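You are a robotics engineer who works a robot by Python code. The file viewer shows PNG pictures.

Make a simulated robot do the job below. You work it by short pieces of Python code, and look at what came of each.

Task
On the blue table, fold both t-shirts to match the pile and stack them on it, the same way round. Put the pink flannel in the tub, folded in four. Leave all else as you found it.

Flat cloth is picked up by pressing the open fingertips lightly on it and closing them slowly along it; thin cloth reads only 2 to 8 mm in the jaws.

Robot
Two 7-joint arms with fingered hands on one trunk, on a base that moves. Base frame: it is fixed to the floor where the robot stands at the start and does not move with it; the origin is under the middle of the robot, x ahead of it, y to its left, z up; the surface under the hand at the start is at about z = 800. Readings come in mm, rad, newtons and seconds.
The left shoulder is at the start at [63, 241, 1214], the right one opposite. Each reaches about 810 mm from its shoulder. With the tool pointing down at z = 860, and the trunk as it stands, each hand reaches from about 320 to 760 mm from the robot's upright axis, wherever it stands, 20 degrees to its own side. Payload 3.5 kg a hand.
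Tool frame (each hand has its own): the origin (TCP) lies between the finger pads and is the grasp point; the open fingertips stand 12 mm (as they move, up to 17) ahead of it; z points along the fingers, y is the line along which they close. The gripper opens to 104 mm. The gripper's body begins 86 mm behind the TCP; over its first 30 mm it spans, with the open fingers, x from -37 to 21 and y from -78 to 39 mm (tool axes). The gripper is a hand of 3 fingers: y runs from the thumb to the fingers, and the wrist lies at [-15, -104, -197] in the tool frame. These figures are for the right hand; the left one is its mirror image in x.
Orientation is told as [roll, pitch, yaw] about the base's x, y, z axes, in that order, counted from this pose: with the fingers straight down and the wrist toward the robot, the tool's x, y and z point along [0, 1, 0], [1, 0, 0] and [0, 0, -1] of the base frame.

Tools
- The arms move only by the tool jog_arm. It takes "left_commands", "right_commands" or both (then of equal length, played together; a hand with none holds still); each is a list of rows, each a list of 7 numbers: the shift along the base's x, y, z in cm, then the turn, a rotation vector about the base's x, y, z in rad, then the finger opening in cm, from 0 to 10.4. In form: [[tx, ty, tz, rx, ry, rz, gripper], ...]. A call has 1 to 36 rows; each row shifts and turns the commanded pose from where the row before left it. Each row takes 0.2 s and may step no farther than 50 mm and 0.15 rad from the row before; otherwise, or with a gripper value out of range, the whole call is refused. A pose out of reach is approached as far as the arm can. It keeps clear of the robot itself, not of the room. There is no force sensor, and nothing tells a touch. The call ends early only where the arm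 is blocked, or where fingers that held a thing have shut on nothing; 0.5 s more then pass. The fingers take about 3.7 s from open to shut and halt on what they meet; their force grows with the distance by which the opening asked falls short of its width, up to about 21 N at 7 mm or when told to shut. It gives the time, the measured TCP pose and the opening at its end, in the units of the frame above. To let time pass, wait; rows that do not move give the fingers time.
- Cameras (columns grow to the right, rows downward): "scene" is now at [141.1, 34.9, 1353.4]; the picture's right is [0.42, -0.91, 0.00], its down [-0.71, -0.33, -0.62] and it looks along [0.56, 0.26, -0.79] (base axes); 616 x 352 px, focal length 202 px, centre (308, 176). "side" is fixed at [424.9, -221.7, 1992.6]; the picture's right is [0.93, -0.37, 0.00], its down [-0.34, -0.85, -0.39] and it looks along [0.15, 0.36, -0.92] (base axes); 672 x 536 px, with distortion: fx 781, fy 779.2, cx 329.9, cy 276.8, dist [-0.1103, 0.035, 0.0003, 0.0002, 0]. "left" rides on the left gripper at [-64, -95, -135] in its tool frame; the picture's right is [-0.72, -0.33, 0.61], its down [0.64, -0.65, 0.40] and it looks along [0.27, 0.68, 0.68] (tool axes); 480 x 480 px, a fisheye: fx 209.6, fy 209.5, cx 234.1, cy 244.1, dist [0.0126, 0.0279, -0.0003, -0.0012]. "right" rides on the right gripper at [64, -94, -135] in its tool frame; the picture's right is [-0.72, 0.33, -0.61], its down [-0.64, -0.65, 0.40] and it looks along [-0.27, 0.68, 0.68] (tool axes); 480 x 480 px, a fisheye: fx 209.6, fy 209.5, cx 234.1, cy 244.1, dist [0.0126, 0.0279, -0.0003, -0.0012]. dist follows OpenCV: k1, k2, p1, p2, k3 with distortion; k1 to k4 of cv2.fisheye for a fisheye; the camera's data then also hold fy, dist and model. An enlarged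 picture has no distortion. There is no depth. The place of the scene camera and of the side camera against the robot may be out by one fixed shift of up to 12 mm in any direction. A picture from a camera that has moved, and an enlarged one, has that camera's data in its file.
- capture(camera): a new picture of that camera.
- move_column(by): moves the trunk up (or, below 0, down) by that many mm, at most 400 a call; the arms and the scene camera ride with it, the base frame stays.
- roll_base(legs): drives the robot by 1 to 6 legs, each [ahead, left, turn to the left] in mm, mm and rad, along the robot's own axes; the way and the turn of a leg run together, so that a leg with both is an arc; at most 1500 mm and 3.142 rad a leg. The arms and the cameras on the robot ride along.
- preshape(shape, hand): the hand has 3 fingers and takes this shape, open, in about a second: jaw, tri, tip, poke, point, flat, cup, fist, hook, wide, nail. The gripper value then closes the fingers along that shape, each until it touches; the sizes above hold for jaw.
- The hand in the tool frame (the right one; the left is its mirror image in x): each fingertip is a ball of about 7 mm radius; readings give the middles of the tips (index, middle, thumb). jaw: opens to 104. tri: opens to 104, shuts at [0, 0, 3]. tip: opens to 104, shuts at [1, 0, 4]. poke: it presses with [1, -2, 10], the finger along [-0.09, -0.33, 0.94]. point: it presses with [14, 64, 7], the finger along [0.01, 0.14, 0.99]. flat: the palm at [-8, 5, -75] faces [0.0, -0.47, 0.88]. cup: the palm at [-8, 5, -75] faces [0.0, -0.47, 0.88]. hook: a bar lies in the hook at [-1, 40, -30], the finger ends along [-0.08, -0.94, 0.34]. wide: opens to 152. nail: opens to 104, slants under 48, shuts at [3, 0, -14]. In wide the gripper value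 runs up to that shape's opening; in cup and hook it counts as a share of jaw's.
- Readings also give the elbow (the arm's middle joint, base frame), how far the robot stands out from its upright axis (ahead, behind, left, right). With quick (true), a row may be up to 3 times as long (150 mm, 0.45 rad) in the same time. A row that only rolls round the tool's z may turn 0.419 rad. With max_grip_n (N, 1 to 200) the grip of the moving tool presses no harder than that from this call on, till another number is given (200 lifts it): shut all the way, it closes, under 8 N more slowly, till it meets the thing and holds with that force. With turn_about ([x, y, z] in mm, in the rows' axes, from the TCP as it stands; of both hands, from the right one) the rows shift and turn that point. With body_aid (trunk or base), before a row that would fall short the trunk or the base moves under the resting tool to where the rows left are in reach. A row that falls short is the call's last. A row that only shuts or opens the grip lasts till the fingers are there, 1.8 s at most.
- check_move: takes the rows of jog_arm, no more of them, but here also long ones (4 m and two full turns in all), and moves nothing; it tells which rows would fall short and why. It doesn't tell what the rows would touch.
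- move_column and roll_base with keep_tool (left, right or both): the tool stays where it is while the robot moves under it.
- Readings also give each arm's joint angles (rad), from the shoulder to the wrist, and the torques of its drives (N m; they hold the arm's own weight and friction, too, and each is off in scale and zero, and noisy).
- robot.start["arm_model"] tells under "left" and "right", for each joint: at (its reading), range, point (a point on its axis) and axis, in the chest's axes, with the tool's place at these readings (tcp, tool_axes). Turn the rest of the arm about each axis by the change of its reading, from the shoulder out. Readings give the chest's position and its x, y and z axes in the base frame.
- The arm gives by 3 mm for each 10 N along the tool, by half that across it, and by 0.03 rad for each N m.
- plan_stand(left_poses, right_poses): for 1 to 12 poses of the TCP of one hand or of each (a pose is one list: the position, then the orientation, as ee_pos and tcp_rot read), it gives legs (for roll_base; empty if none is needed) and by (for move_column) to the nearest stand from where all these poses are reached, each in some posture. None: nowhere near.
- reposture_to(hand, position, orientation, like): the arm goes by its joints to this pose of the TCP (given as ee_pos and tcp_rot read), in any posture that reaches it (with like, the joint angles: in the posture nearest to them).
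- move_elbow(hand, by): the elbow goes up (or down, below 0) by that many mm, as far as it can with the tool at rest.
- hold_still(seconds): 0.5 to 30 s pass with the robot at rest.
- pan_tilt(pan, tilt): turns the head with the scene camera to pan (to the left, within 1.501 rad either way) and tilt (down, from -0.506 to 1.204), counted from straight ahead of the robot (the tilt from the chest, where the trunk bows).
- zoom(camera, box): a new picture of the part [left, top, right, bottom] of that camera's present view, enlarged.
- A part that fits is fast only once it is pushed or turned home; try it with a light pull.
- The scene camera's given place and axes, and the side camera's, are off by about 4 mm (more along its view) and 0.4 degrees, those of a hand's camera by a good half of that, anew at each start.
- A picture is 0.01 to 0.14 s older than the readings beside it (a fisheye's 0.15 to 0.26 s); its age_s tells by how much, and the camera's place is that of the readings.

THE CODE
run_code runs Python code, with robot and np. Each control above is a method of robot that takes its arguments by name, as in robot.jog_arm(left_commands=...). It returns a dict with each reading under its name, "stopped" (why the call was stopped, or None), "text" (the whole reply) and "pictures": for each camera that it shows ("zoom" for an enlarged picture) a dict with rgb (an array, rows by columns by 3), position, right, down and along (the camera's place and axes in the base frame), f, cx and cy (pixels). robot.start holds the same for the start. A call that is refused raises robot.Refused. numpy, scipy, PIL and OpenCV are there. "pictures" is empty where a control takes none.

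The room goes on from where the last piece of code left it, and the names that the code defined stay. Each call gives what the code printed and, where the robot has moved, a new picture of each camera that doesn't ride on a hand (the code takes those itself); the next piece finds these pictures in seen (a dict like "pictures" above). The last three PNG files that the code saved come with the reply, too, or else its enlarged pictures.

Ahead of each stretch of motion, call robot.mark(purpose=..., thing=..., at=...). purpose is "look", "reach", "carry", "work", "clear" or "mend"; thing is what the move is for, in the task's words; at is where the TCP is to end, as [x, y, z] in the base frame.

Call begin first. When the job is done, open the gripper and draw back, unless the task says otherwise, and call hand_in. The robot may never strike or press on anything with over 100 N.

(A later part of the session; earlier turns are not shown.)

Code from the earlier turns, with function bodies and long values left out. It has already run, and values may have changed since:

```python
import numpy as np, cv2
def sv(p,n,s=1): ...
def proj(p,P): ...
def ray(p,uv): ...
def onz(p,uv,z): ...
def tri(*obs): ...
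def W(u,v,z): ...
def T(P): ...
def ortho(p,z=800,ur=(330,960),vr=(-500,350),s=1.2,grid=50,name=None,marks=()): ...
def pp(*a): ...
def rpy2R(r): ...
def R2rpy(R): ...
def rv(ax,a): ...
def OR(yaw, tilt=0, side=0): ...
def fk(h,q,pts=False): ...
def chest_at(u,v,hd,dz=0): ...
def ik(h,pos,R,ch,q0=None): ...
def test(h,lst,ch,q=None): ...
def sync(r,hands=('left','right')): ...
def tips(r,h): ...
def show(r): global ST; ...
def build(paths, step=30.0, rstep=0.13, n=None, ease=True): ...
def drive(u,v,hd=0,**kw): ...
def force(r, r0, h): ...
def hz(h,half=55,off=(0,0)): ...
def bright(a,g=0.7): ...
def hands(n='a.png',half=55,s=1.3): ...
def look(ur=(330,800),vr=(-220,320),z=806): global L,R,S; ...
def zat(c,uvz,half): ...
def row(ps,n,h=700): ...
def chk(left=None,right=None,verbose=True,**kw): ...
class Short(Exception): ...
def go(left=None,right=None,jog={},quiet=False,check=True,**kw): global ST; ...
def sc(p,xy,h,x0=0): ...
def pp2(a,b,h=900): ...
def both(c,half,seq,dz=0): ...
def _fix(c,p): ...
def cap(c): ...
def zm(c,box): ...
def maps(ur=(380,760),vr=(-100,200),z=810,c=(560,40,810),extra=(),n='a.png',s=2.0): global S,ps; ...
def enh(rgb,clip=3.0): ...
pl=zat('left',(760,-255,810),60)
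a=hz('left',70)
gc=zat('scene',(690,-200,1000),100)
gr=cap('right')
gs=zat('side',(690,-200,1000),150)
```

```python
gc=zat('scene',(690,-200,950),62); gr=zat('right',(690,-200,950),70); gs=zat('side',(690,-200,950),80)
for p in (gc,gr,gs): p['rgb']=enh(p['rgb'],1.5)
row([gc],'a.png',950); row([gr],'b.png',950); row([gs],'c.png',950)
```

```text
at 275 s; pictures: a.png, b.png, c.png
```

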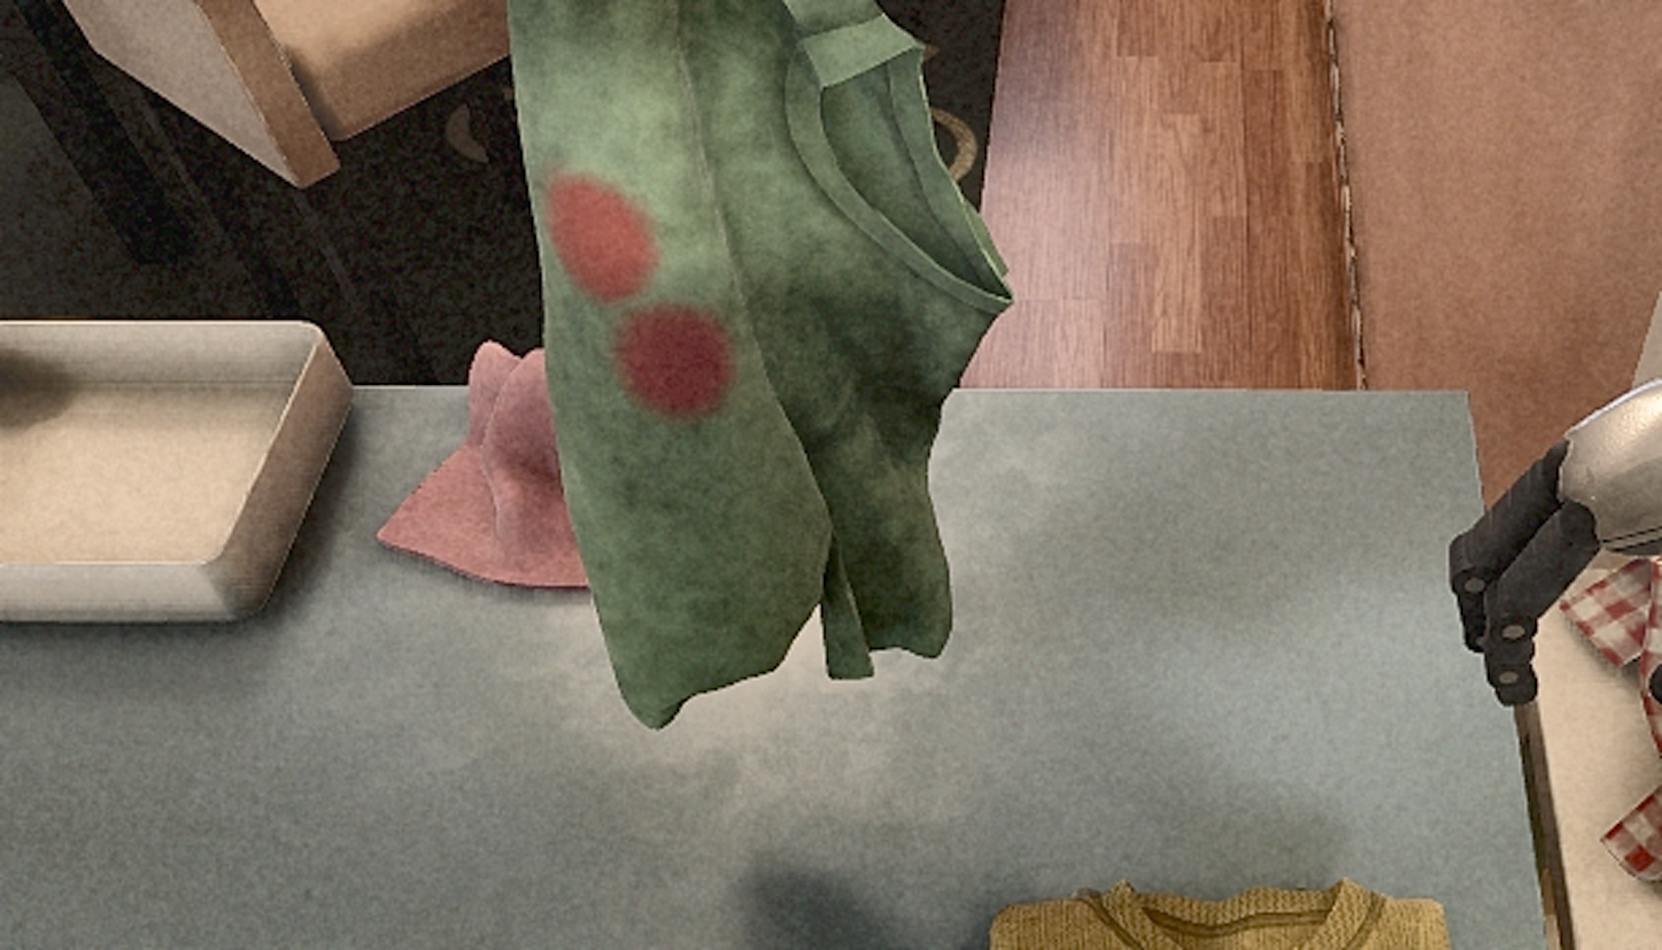

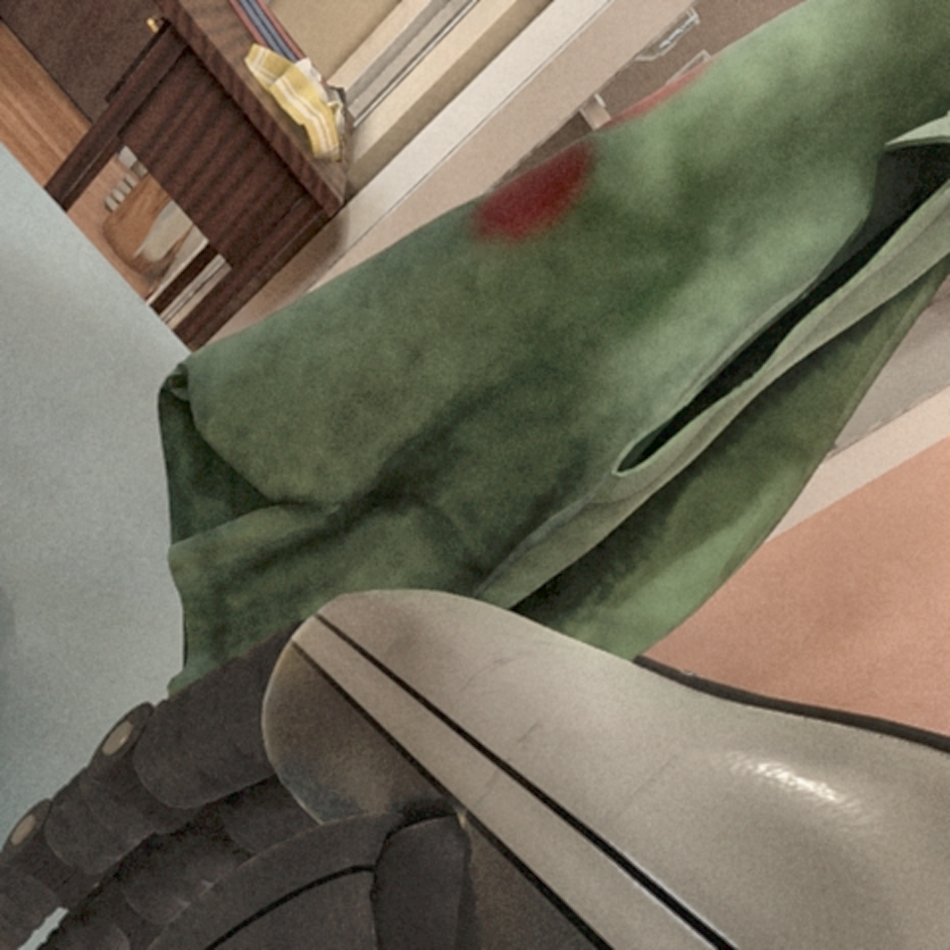

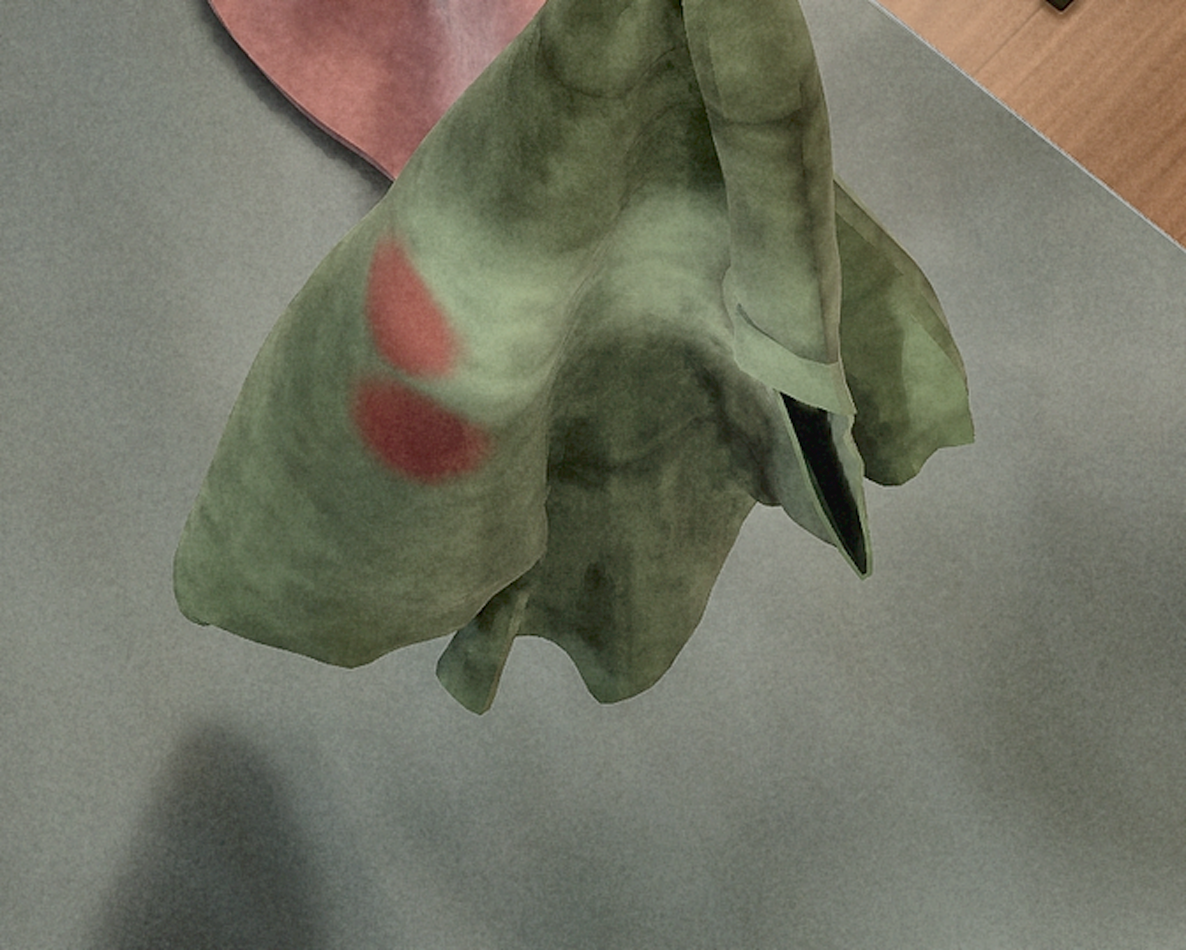

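```python
h=950
pp(sc(gc,(1011,300),h),sc(gs,(866,575),h),sc(gr,(618,472),h))
pp(sc(gc,(922,48),h),sc(gs,(855,413),h))
pp(sc(gc,(850,678),h),sc(gs,(483,712),h),sc(gr,(170,548),h))
pp(sc(gc,(938,657),h),sc(gs,(605,702),h))
pp(sc(gc,(945,400),h),sc(gs,(765,504),h))
pp(sc(gc,(657,728),h),sc(gs,(185,615),h),sc(gr,(180,368),h))
pp(sc(gc,(675,360),h),sc(gs,(420,428),h),sc(gr,(535,190),h))
gl=cap('left'); row([gl,cap('right')],'a.png',900)
```

```text
[ 683.4 -272.  1029.1] [2.5 1.8 3.4]
[ 675.3 -258.1 1116.6] [1.2 1.2]
[ 638.5 -207.9  901.4] [5.4 5.8 2.6]
[ 672.9 -228.8  874.3] [0.8 0.8]
[ 702.7 -240.2  976.4] [1.6 1.6]
[ 600.6 -146.1  924.4] [2.2 1.3 1.5]
[ 634.4 -180.5 1046.3] [2.2 1.6 2.6]
at 275 s; pictures: a.png
```

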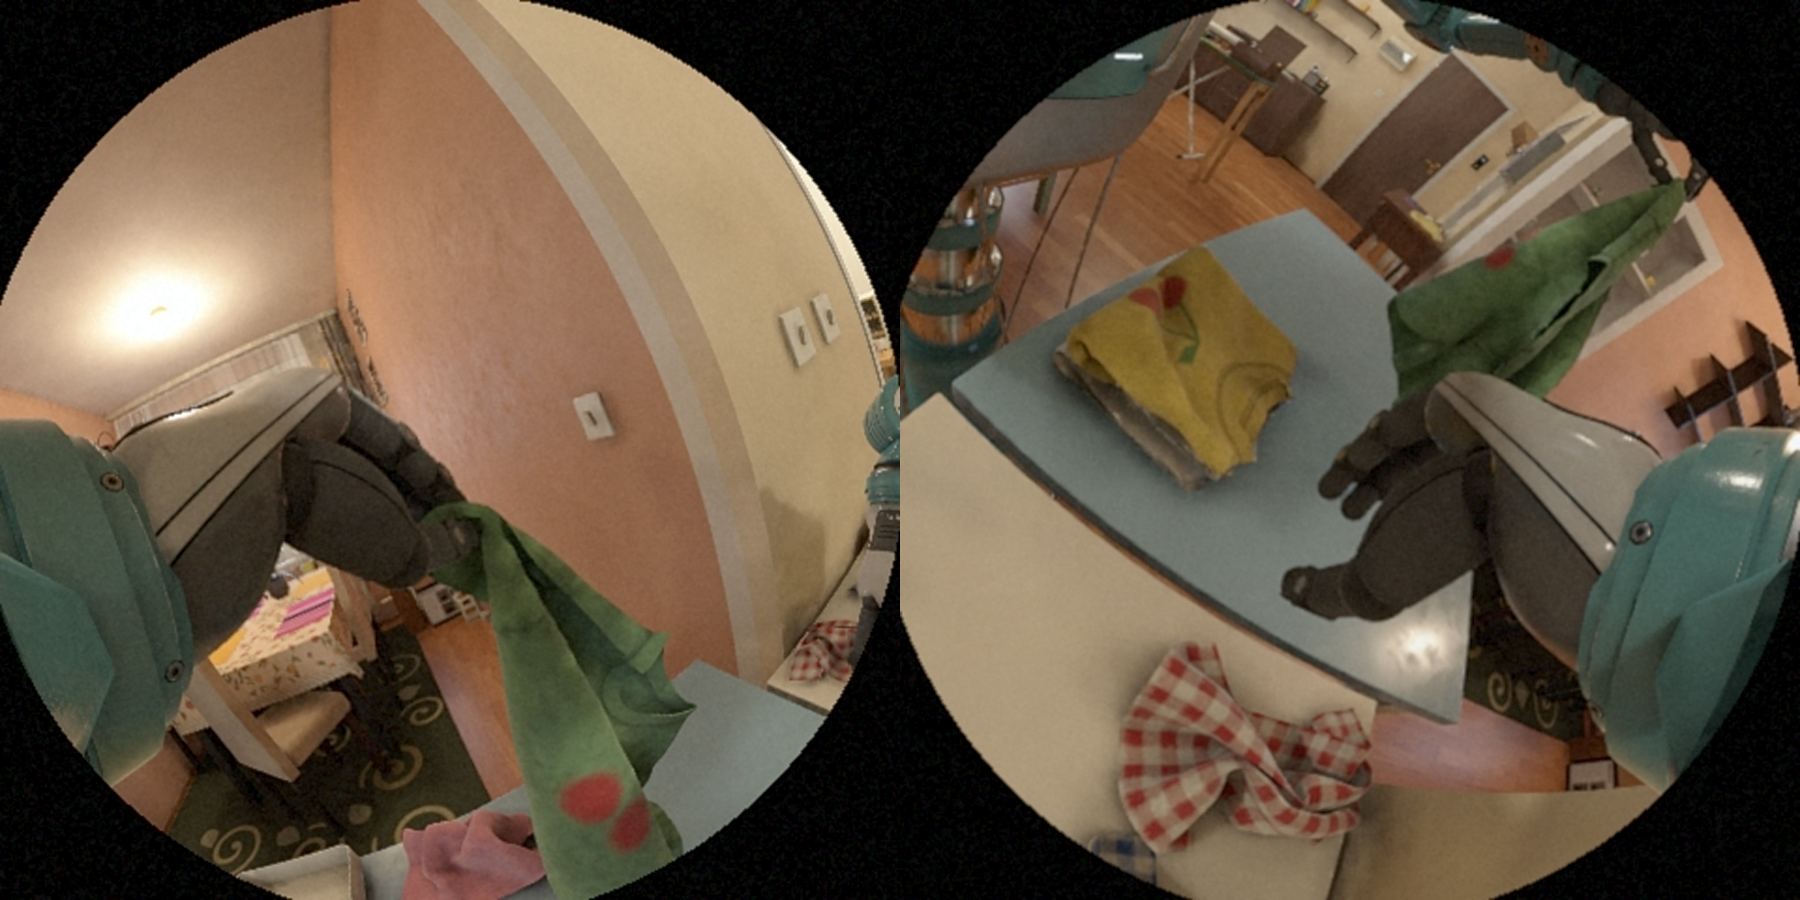

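```python
for z in (805,850,900,950,1000):
    print(z,[T(onz(*sc(gs,xy,950),z)).round().tolist() for xy in ((972,442),(890,485),(965,375))])
a=zat('right',(700,-200,840),60); a['rgb']=enh(a['rgb'],1.5); b=zat('left',(690,-200,1000),70); b['rgb']=enh(b['rgb'],1.5)
row([a,b],'a.png',900)
```

```text
805 [[825.0, -243.0, 805.0], [799.0, -235.0, 805.0], [839.0, -229.0, 805.0]]
850 [[805.0, -248.0, 850.0], [780.0, -241.0, 850.0], [818.0, -235.0, 850.0]]
900 [[783.0, -254.0, 900.0], [759.0, -247.0, 900.0], [796.0, -241.0, 900.0]]
950 [[761.0, -261.0, 950.0], [738.0, -253.0, 950.0], [773.0, -248.0, 950.0]]
1000 [[739.0, -267.0, 1000.0], [717.0, -260.0, 1000.0], [751.0, -255.0, 1000.0]]
at 275 s; pictures: a.png
```

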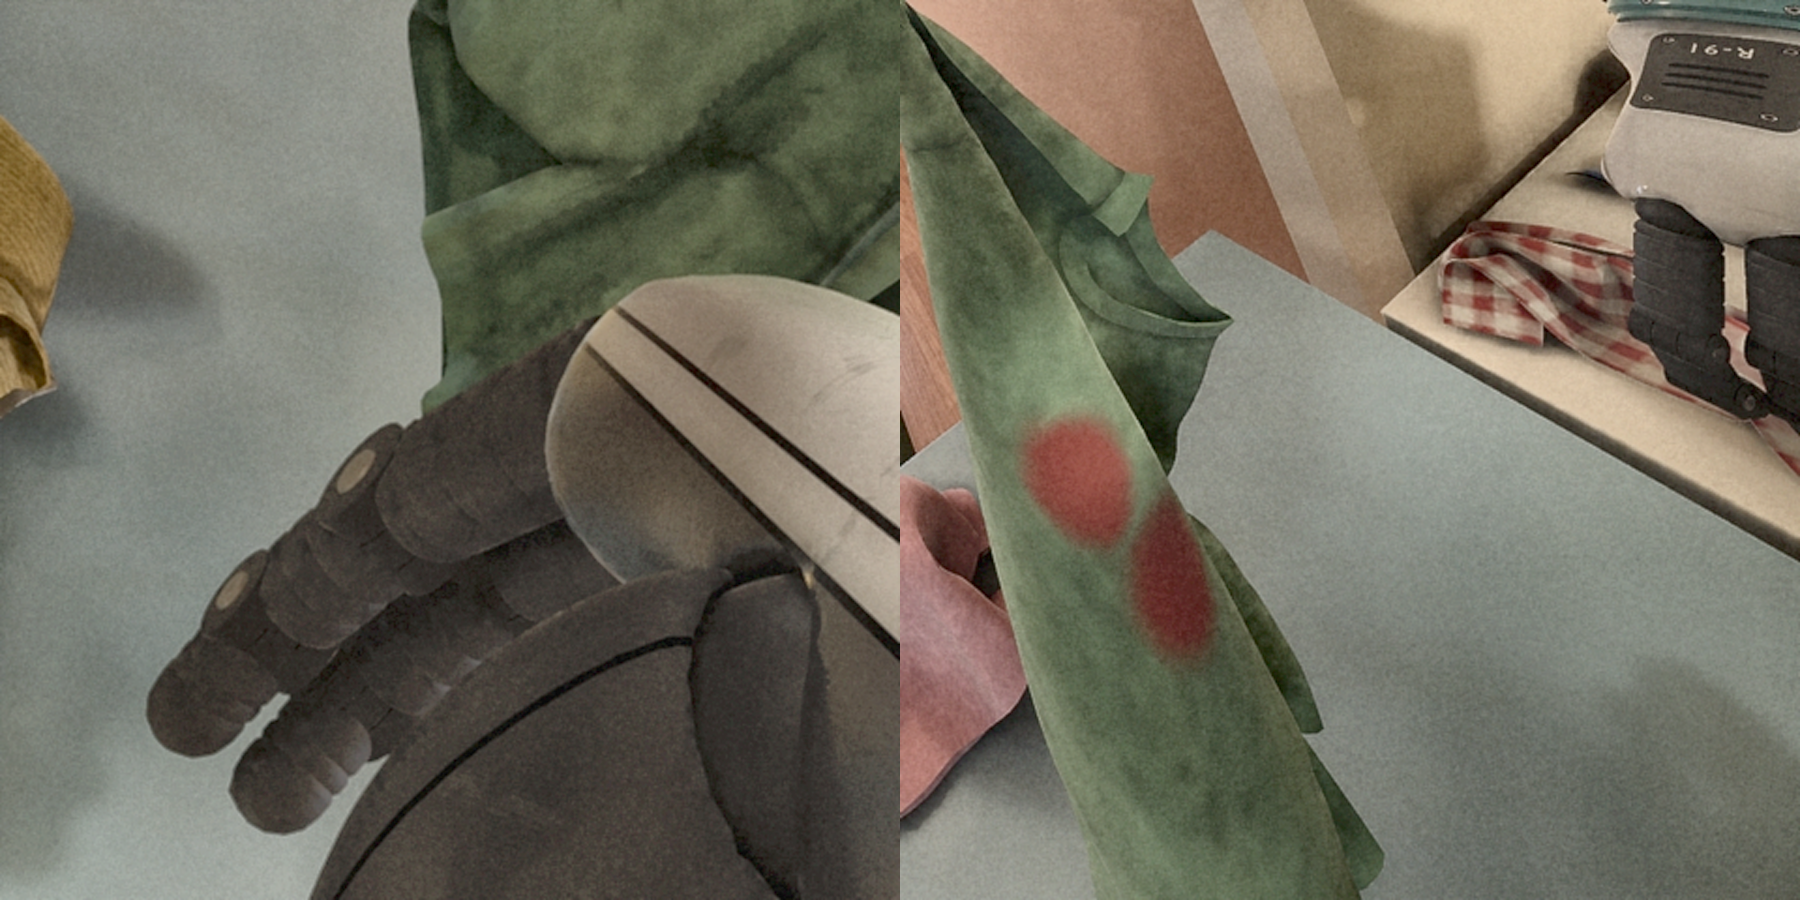

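```python
robot.mark(purpose='reach',thing='green t-shirt',at=W(640,-330,945).tolist())
lp=[((640,-140,1255),OR(-40,45,-25),0)]
rp=[((640,-335,950),OR(30,0,65),60)]
go(lp,rp,step=25)
import time; time.sleep(2)
gc=zat('scene',(640,-190,980),70); gr=zat('right',(640,-190,950),100); gs=zat('side',(640,-190,980),90)
for p in (gc,gr,gs): p['rgb']=enh(p['rgb'],1.5)
row([gc],'a.png',950); row([gr],'b.png',950); row([gs],'c.png',950)
```

```text
t 278.0 stopped: None
  left uvz [ 639.9 -139.5 1254.6] cmd [ 640. -140. 1255.] dR 0.003 grip 8.1 q [ 2.67  1.05 -2.54  1.83  0.5   0.52  1.71]
      tips [[641.8, -149.5, 1261.4], [653.3, -139.8, 1254.9], [636.1, -138.8, 1250.9]] tq [10.22, -6.44, 5.78, -2.94, 0.68, 0.18, 0.06]
  right uvz [ 640.8 -335.2  949.8] cmd [ 640. -335.  950.] dR 0.002 grip 59.2 q [ 1.02  0.56 -1.1   1.33  2.16 -0.78 -0.01]
      tips [[670.0, -311.2, 953.8], [673.2, -317.4, 938.3], [607.3, -351.6, 948.3]] tq [12.59, 1.84, 5.21, 2.65, 0.64, 0.33, -0.15]
at 280 s; pictures: scene, side, a.png, b.png, c.png
```

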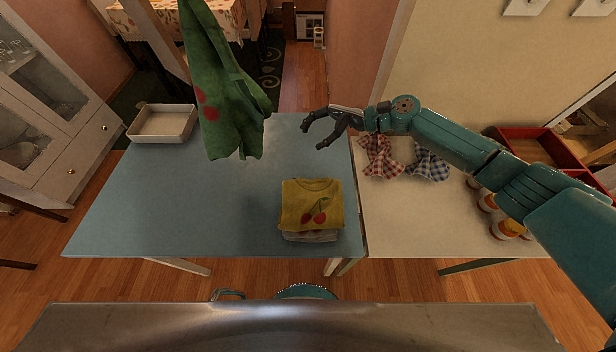

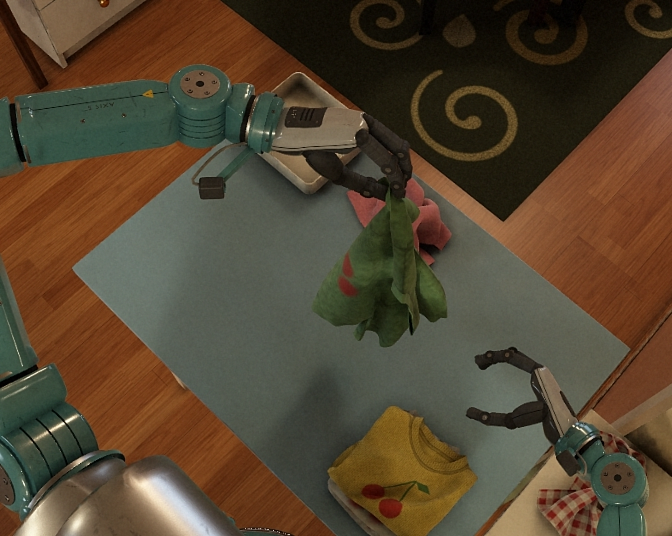

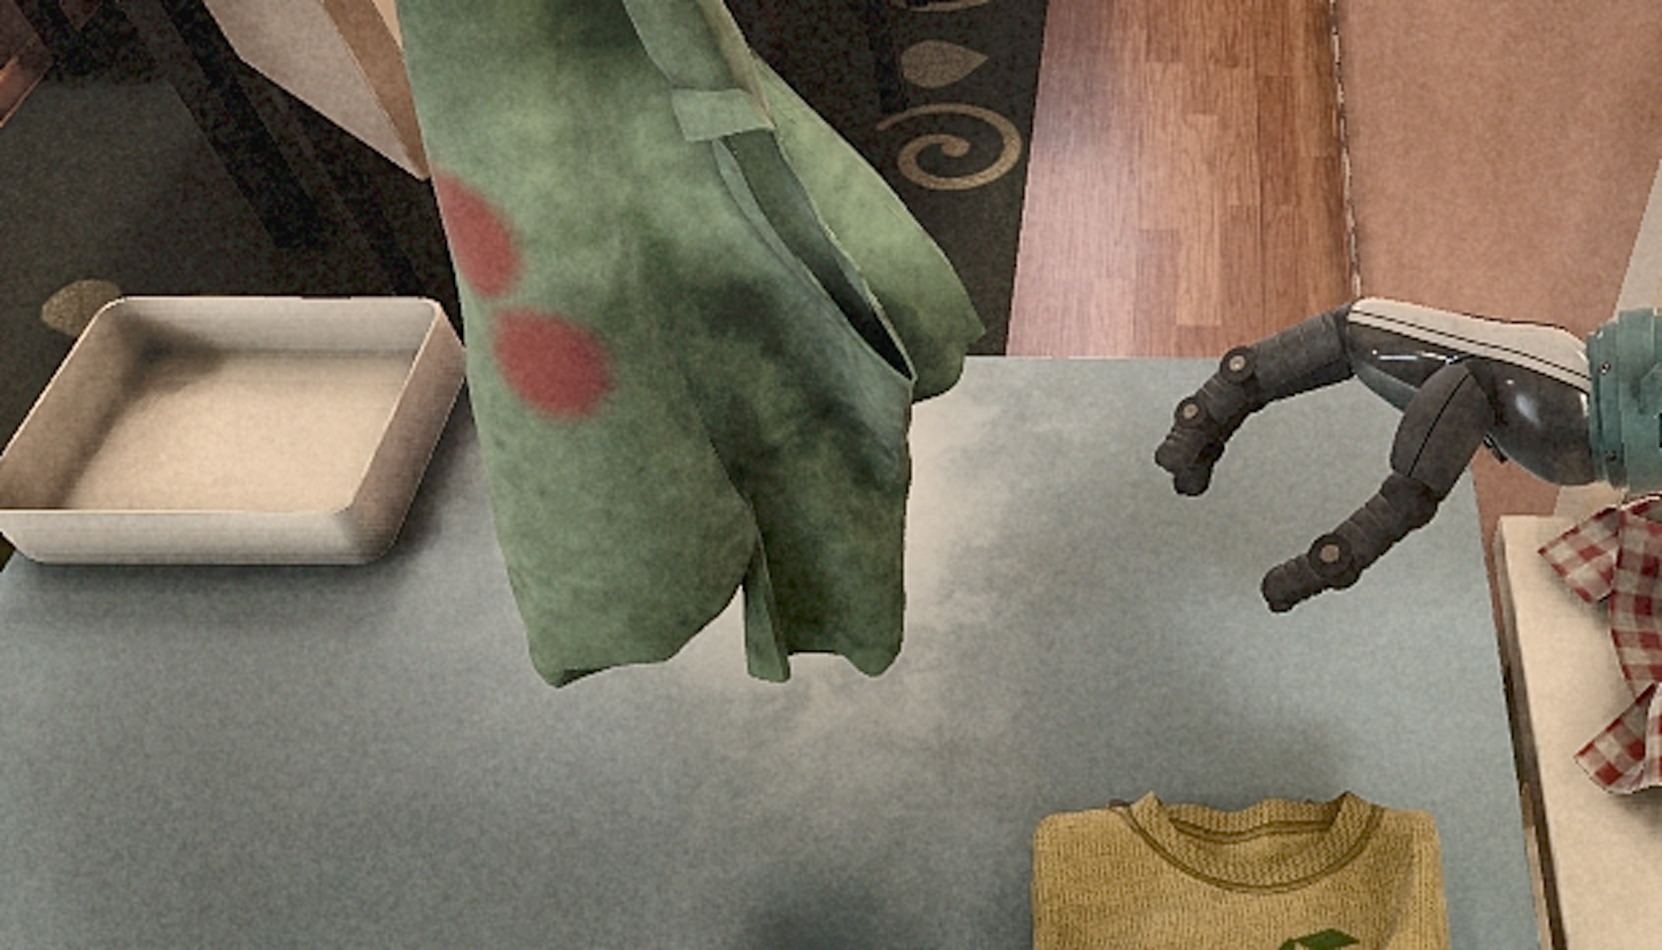

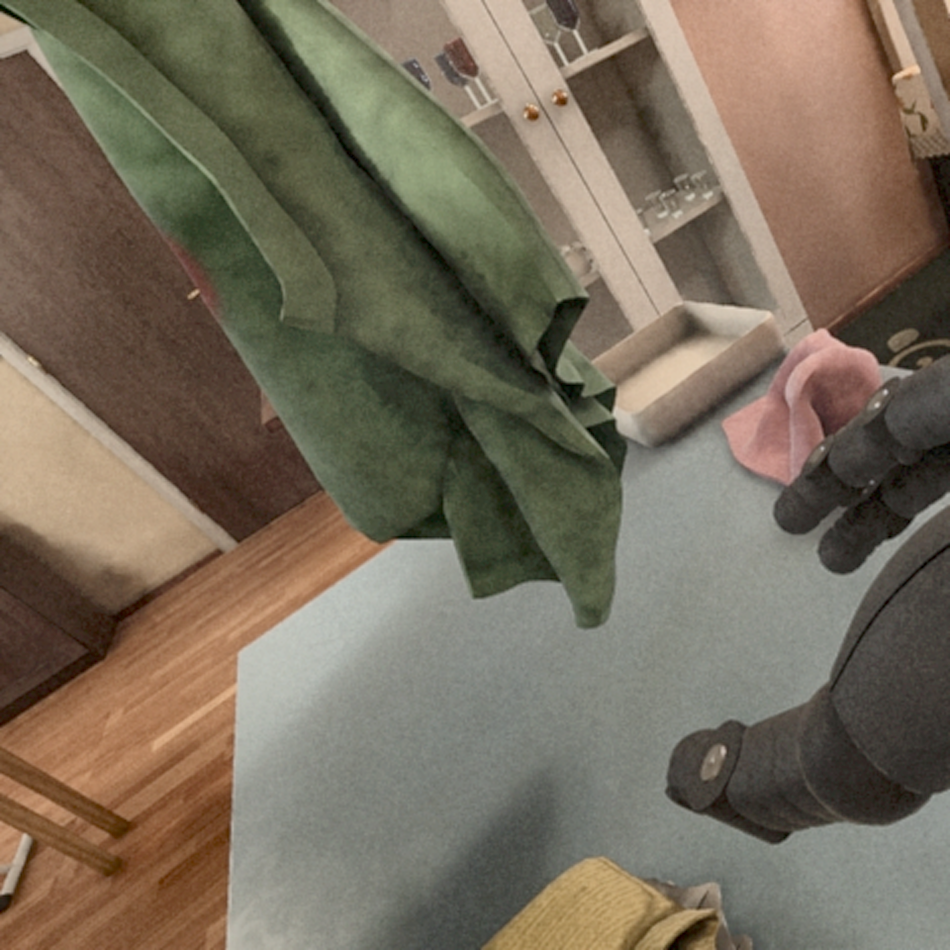

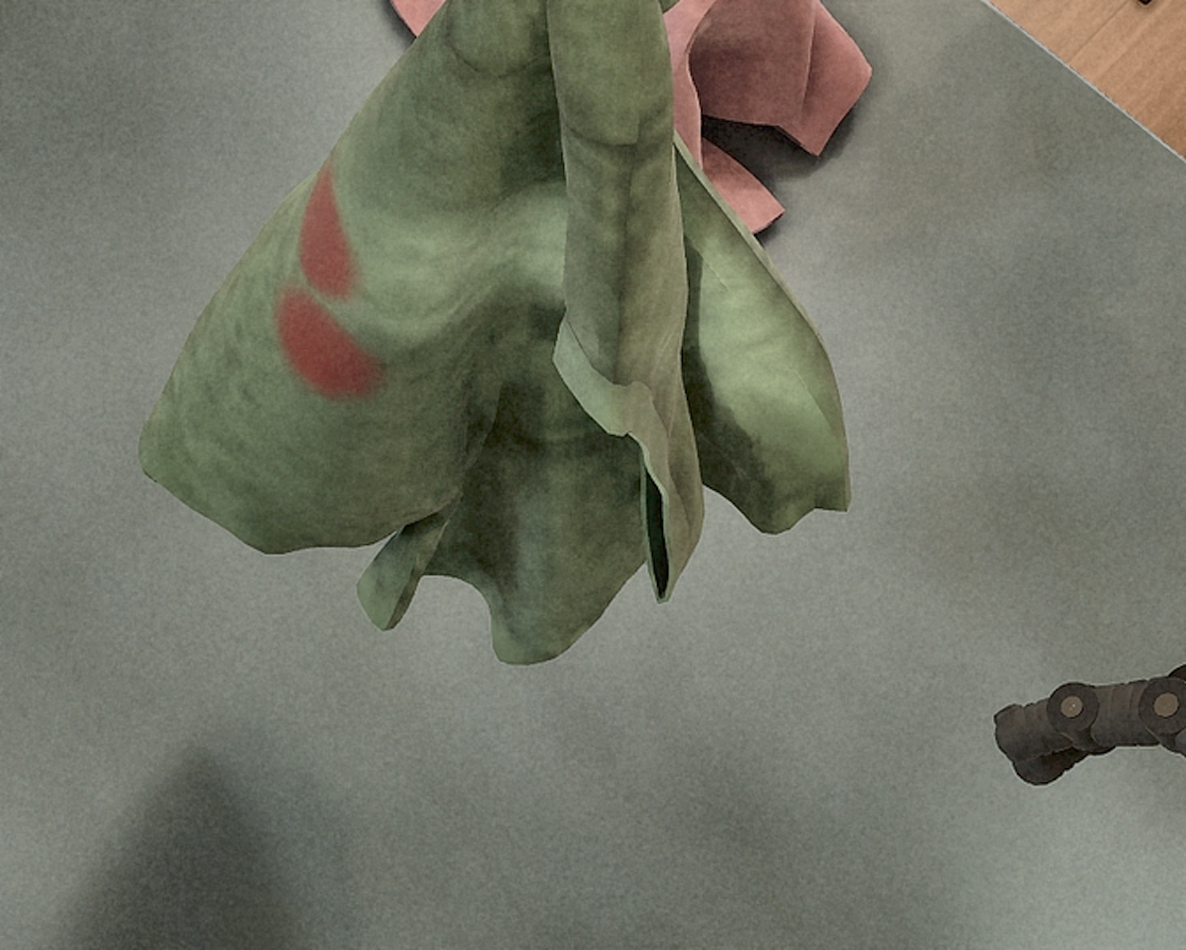

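```python
h=950
pp(sc(gc,(915,378),h),sc(gs,(662,600),h),sc(gr,(283,318),h))
pp(sc(gc,(878,675),h),sc(gs,(520,662),h),sc(gr,(590,627),h))
pp(sc(gc,(768,680),h),sc(gs,(388,628),h),sc(gr,(473,597),h))
pp(sc(gc,(985,333),h),sc(gs,(850,510),h),sc(gr,(587,297),h))
pp(sc(gc,(745,500),h),sc(gr,(445,490),h))
def ray(o,ds):
    p,xy=o; P0=np.array(p['position']); X=onz(p,xy,P0[2]-100); d=(X-P0)/np.linalg.norm(X-P0)
    if d@np.array(p['along'])<0: d=-d
    return [P0+d*s for s in ds]
for xy in ((335,333),(450,390),(530,425),(612,465),(620,520)):
    print(xy)
    for X in ray(sc(gr,xy,h),(220,250,280,310)):
        print('   ',T(X).round(),'scene',(proj(gc,X)*h/gc['rgb'].shape[0]).round(),'side',(proj(gs,X)*h/gs['rgb'].shape[0]).round())
a=zat('right',(625,-190,940),42); a['rgb']=enh(a['rgb'],2); row([a],'a.png',950)
```

```text
[ 604.  -237.4 1052.4] [3.1 0.5 3.2]
[ 612.4 -194.2  894.5] [2.5 2.3 1.4]
[ 585.8 -164.8  924.7] [5.2 4.1 2.4]
[ 668.2 -249.3 1018.4] [2.7 2.  1.2]
[ 611.7 -165.7  977.5] [13.5 13.5]
(335, 333)
Traceback (most recent call last):
  File "code121", line 13, in <module>
    for X in ray(sc(gr,xy,h),(220,250,280,310)):
             ~~~^^^^^^^^^^^^^^^^^^^^^^^^^^^^^^^
  File "code121", line 8, in ray
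    p,xy=o; P0=np.array(p['position']); X=onz(p,xy,P0[2]-100); d=(X-P0)/np.linalg.norm(X-P0)
                                          ~~~^^^^^^^^^^^^^^^^
  File "code3", line 30, in onz
    d=ray(p,uv); return p['position']+d*(z-p['position'][2])/d[2]
  File "code121", line 8, in ray
    p,xy=o; P0=np.array(p['position']); X=onz(p,xy,P0[2]-100); d=(X-P0)/np.linalg.norm(X-P0)
    ^^^^
ValueError: too many values to unpack (expected 2)
at 280 s; pictures: none, as the robot has not moved
```

```python
import linecache
src=''.join(linecache.getlines('code3'))
exec(src[src.index('def ray'):src.index('def onz')])
def along_ray(o,ds):
    p,xy=o; d=ray(p,xy); return [np.array(p['position'])+d*s for s in ds]
for xy in ((335,333),(450,390),(530,425),(612,465),(620,520)):
    print(xy)
    for X in along_ray(sc(gr,xy,h),(220,250,280,310)):
        print('   ',T(X).round(),'scene',(proj(gc,X)*h/gc['rgb'].shape[0]).round(),'side',(proj(gs,X)*h/gs['rgb'].shape[0]).round())
a=zat('right',(625,-190,940),42); a['rgb']=enh(a['rgb'],2); row([a],'a.png',950)
```

```text
(335, 333)
    [ 609. -248. 1042.] scene [958. 403.] side [701. 627.]
    [ 609. -218. 1039.] scene [866. 410.] side [609. 551.]
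    [ 609. -188. 1036.] scene [775. 417.] side [520. 476.]
    [ 610. -158. 1033.] scene [686. 424.] side [433. 403.]
(450, 390)
    [ 622. -252. 1017.] scene [987. 435.] side [738. 637.]
    [ 624. -223. 1010.] scene [905. 445.] side [654. 564.]
    [ 626. -194. 1003.] scene [826. 455.] side [572. 493.]
    [ 628. -165.  997.] scene [749. 465.] side [493. 424.]
(530, 425)
    [ 633. -258.  998.] scene [1014.  452.] side [776. 646.]
    [ 636. -230.  989.] scene [939. 465.] side [698. 576.]
    [ 639. -202.  980.] scene [867. 476.] side [622. 508.]
    [ 643. -173.  971.] scene [798. 487.] side [549. 442.]
(612, 465)
    [ 643. -268.  978.] scene [1049.  473.] side [821. 666.]
    [ 648. -241.  966.] scene [981. 486.] side [750. 600.]
    [ 653. -214.  954.] scene [917. 499.] side [681. 536.]
    [ 658. -187.  942.] scene [856. 512.] side [615. 474.]
(620, 520)
    [ 635. -273.  965.] scene [1064.  514.] side [809. 716.]
    [ 639. -246.  951.] scene [999. 532.] side [737. 655.]
    [ 643. -220.  937.] scene [938. 548.] side [667. 597.]
    [ 647. -194.  924.] scene [879. 565.] side [601. 541.]
at 280 s; pictures: a.png
```

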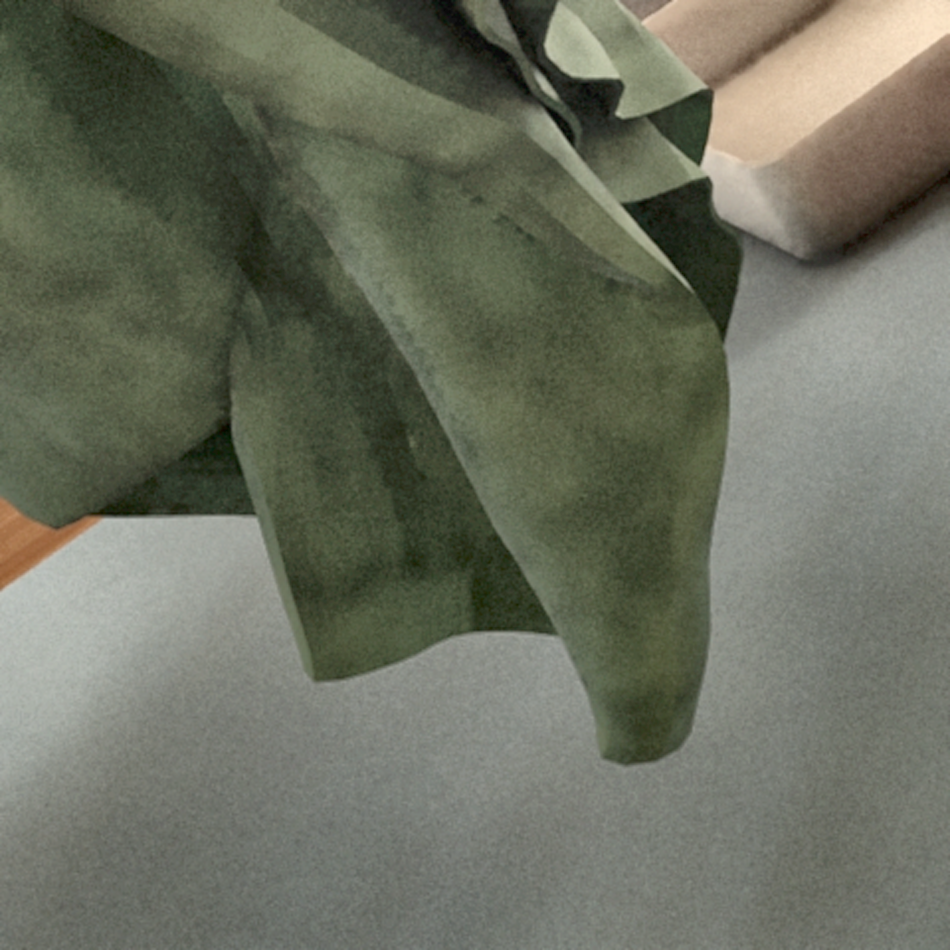

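```python
robot.mark(purpose='reach',thing='green t-shirt',at=W(622,-190,917).tolist())
R_=OR(38,0,66)
go(right=[((655,-265,932),R_,50),((638,-215,921),R_,50),((622,-190,917),R_,50)],step=18)
gc=zat('scene',(630,-200,930),40); gr=hz('right',80); gs=zat('side',(630,-200,930),62)
for p in (gc,gr,gs): p['rgb']=enh(p['rgb'],1.5)
row([gc],'a.png',700); row([gr,gs],'b.png',800)
```

```text
t 282.1 stopped: None
  left uvz [ 640.  -139.8 1254.5] cmd [ 640. -140. 1255.] dR 0.002 grip 8.1 q [ 2.67  1.05 -2.54  1.83  0.5   0.52  1.71]
      tips [[641.9, -149.8, 1261.3], [653.4, -140.2, 1254.8], [636.2, -139.2, 1250.8]] tq [9.97, -5.9, 6.13, -2.38, 0.6, 0.11, 0.06]
  right uvz [ 621.8 -190.3  916.8] cmd [ 622. -190.  917.] dR 0.003 grip 50.6 q [ 1.06  0.13 -1.18  0.96  2.14 -0.79 -0.13]
      tips [[642.9, -166.2, 920.3], [648.0, -170.0, 905.3], [594.0, -208.4, 916.0]] tq [13.41, -0.74, 4.0, 3.61, 0.53, 0.25, -0.05]
at 282 s; pictures: scene, side, a.png, b.png
```

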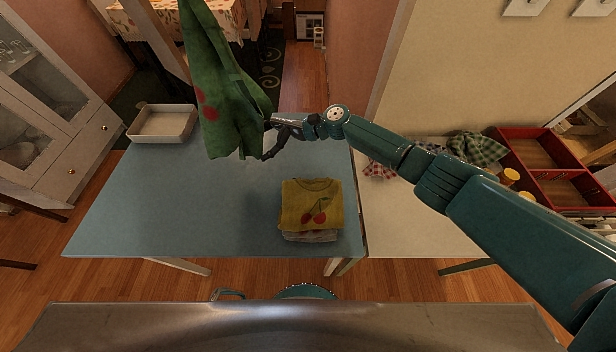

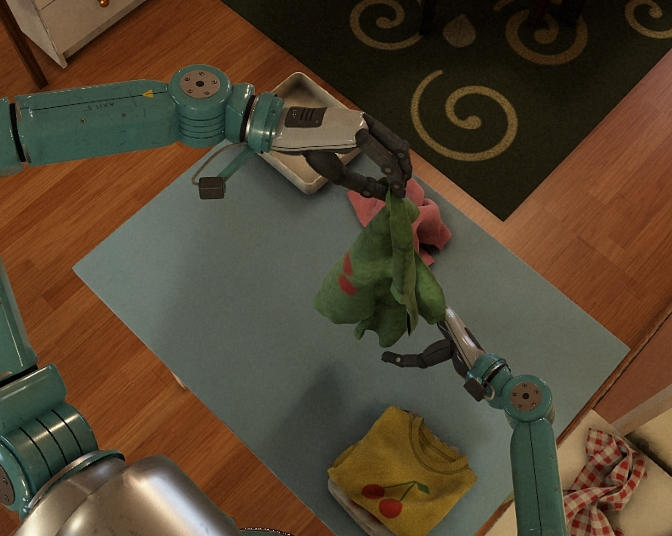

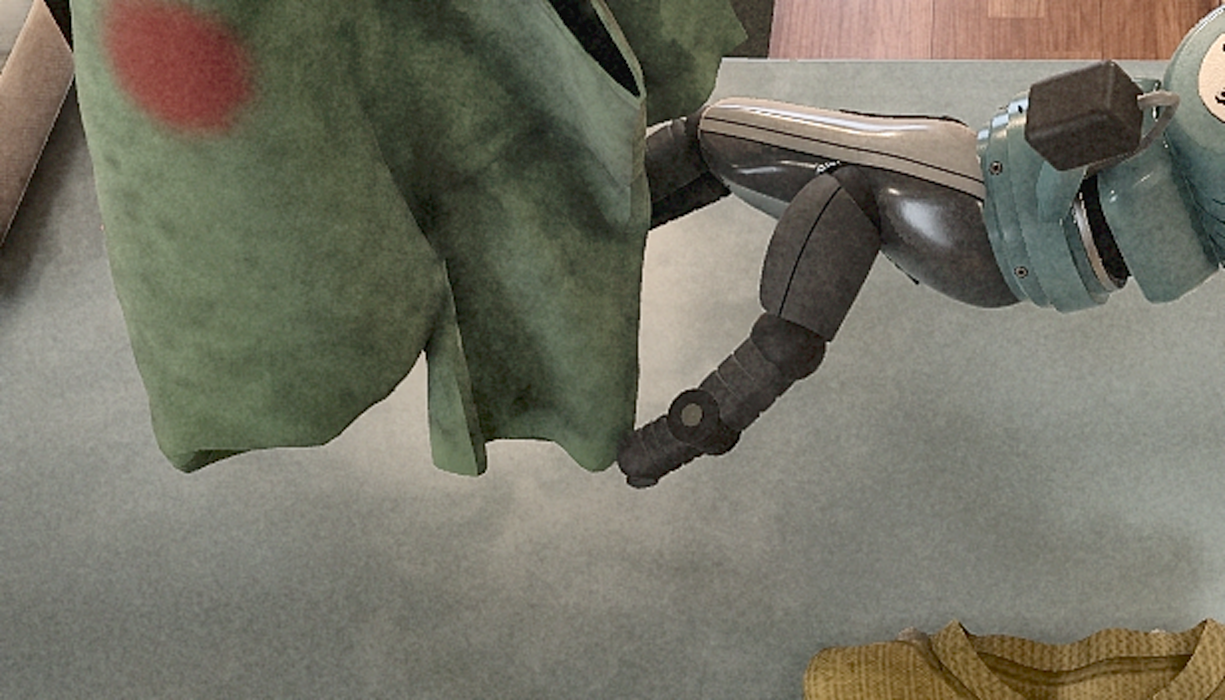

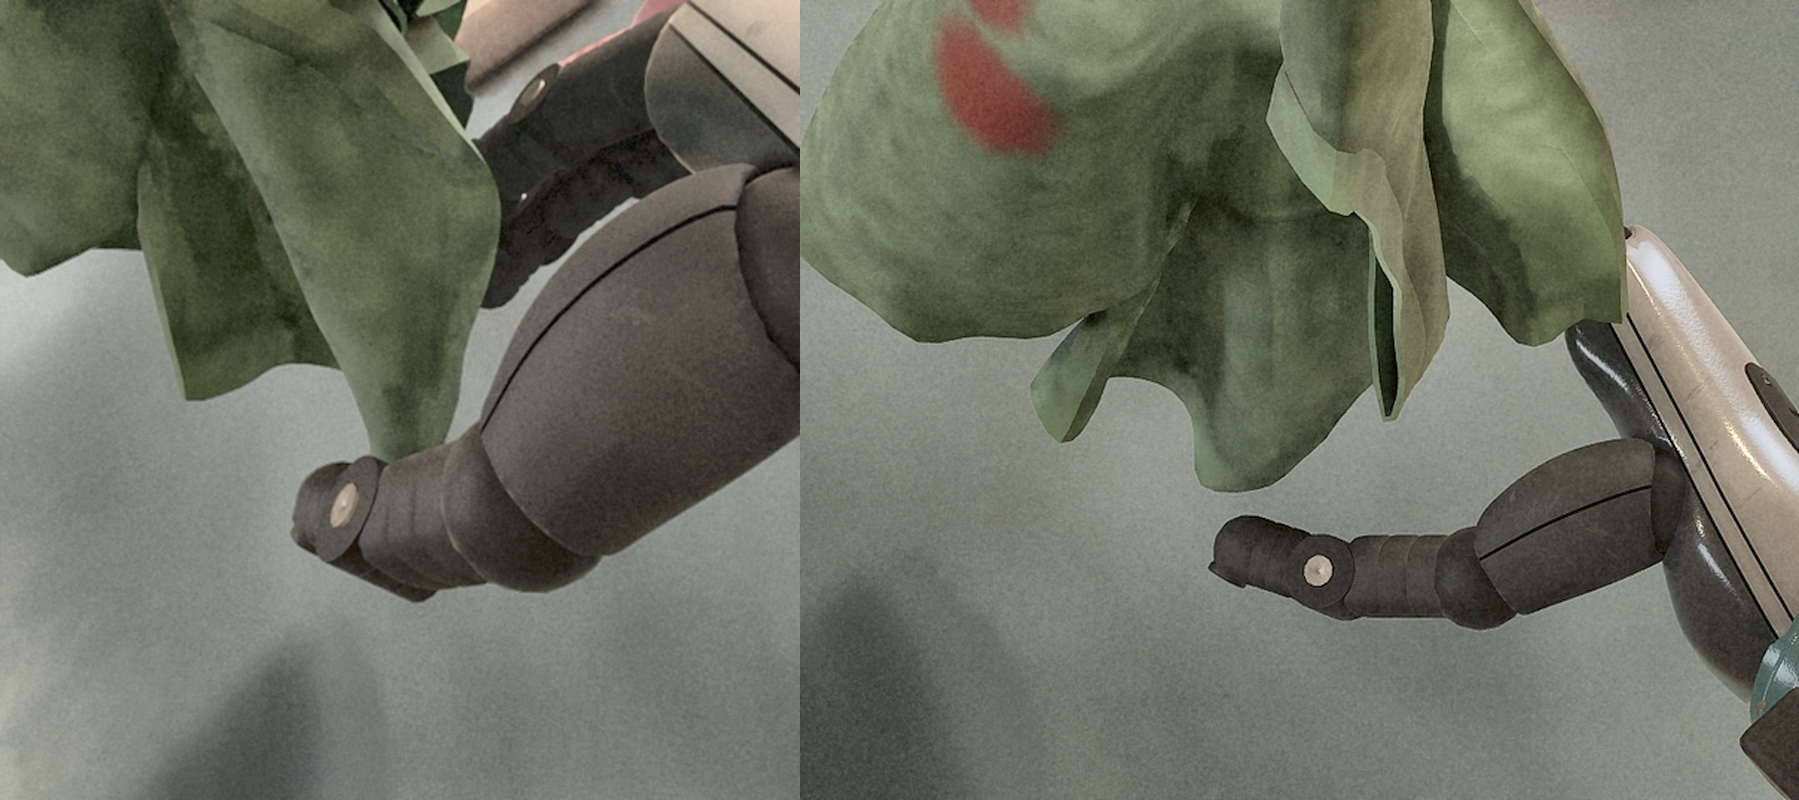

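```python
go(right=[((622,-191,922),R_,0)],n=9,ease=False,jog=dict(max_grip_n=13))
gr=hz('right',80); gs=zat('side',(630,-200,930),62)
row([gr,gs],'b.png',800)
```

```text
t 285.2 stopped: None
  left uvz [ 640.  -139.8 1254.6] cmd [ 640. -140. 1255.] dR 0.002 grip 8.1 q [ 2.67  1.05 -2.54  1.83  0.5   0.52  1.71]
      tips [[641.9, -149.8, 1261.4], [653.4, -140.2, 1254.9], [636.2, -139.2, 1250.9]] tq [10.13, -6.24, 5.97, -2.73, 0.59, 0.1, 0.03]
  right uvz [ 621.9 -190.9  922.3] cmd [ 622. -191.  922.] dR 0.003 grip 9.9 q [ 1.06  0.14 -1.18  0.99  2.14 -0.78 -0.11]
      tips [[626.2, -181.8, 926.3], [630.7, -186.6, 911.1], [617.3, -193.6, 922.8]] tq [13.69, -1.01, 4.13, 3.23, 0.64, 0.15, -0.09]
at 286 s; pictures: scene, side, b.png
```

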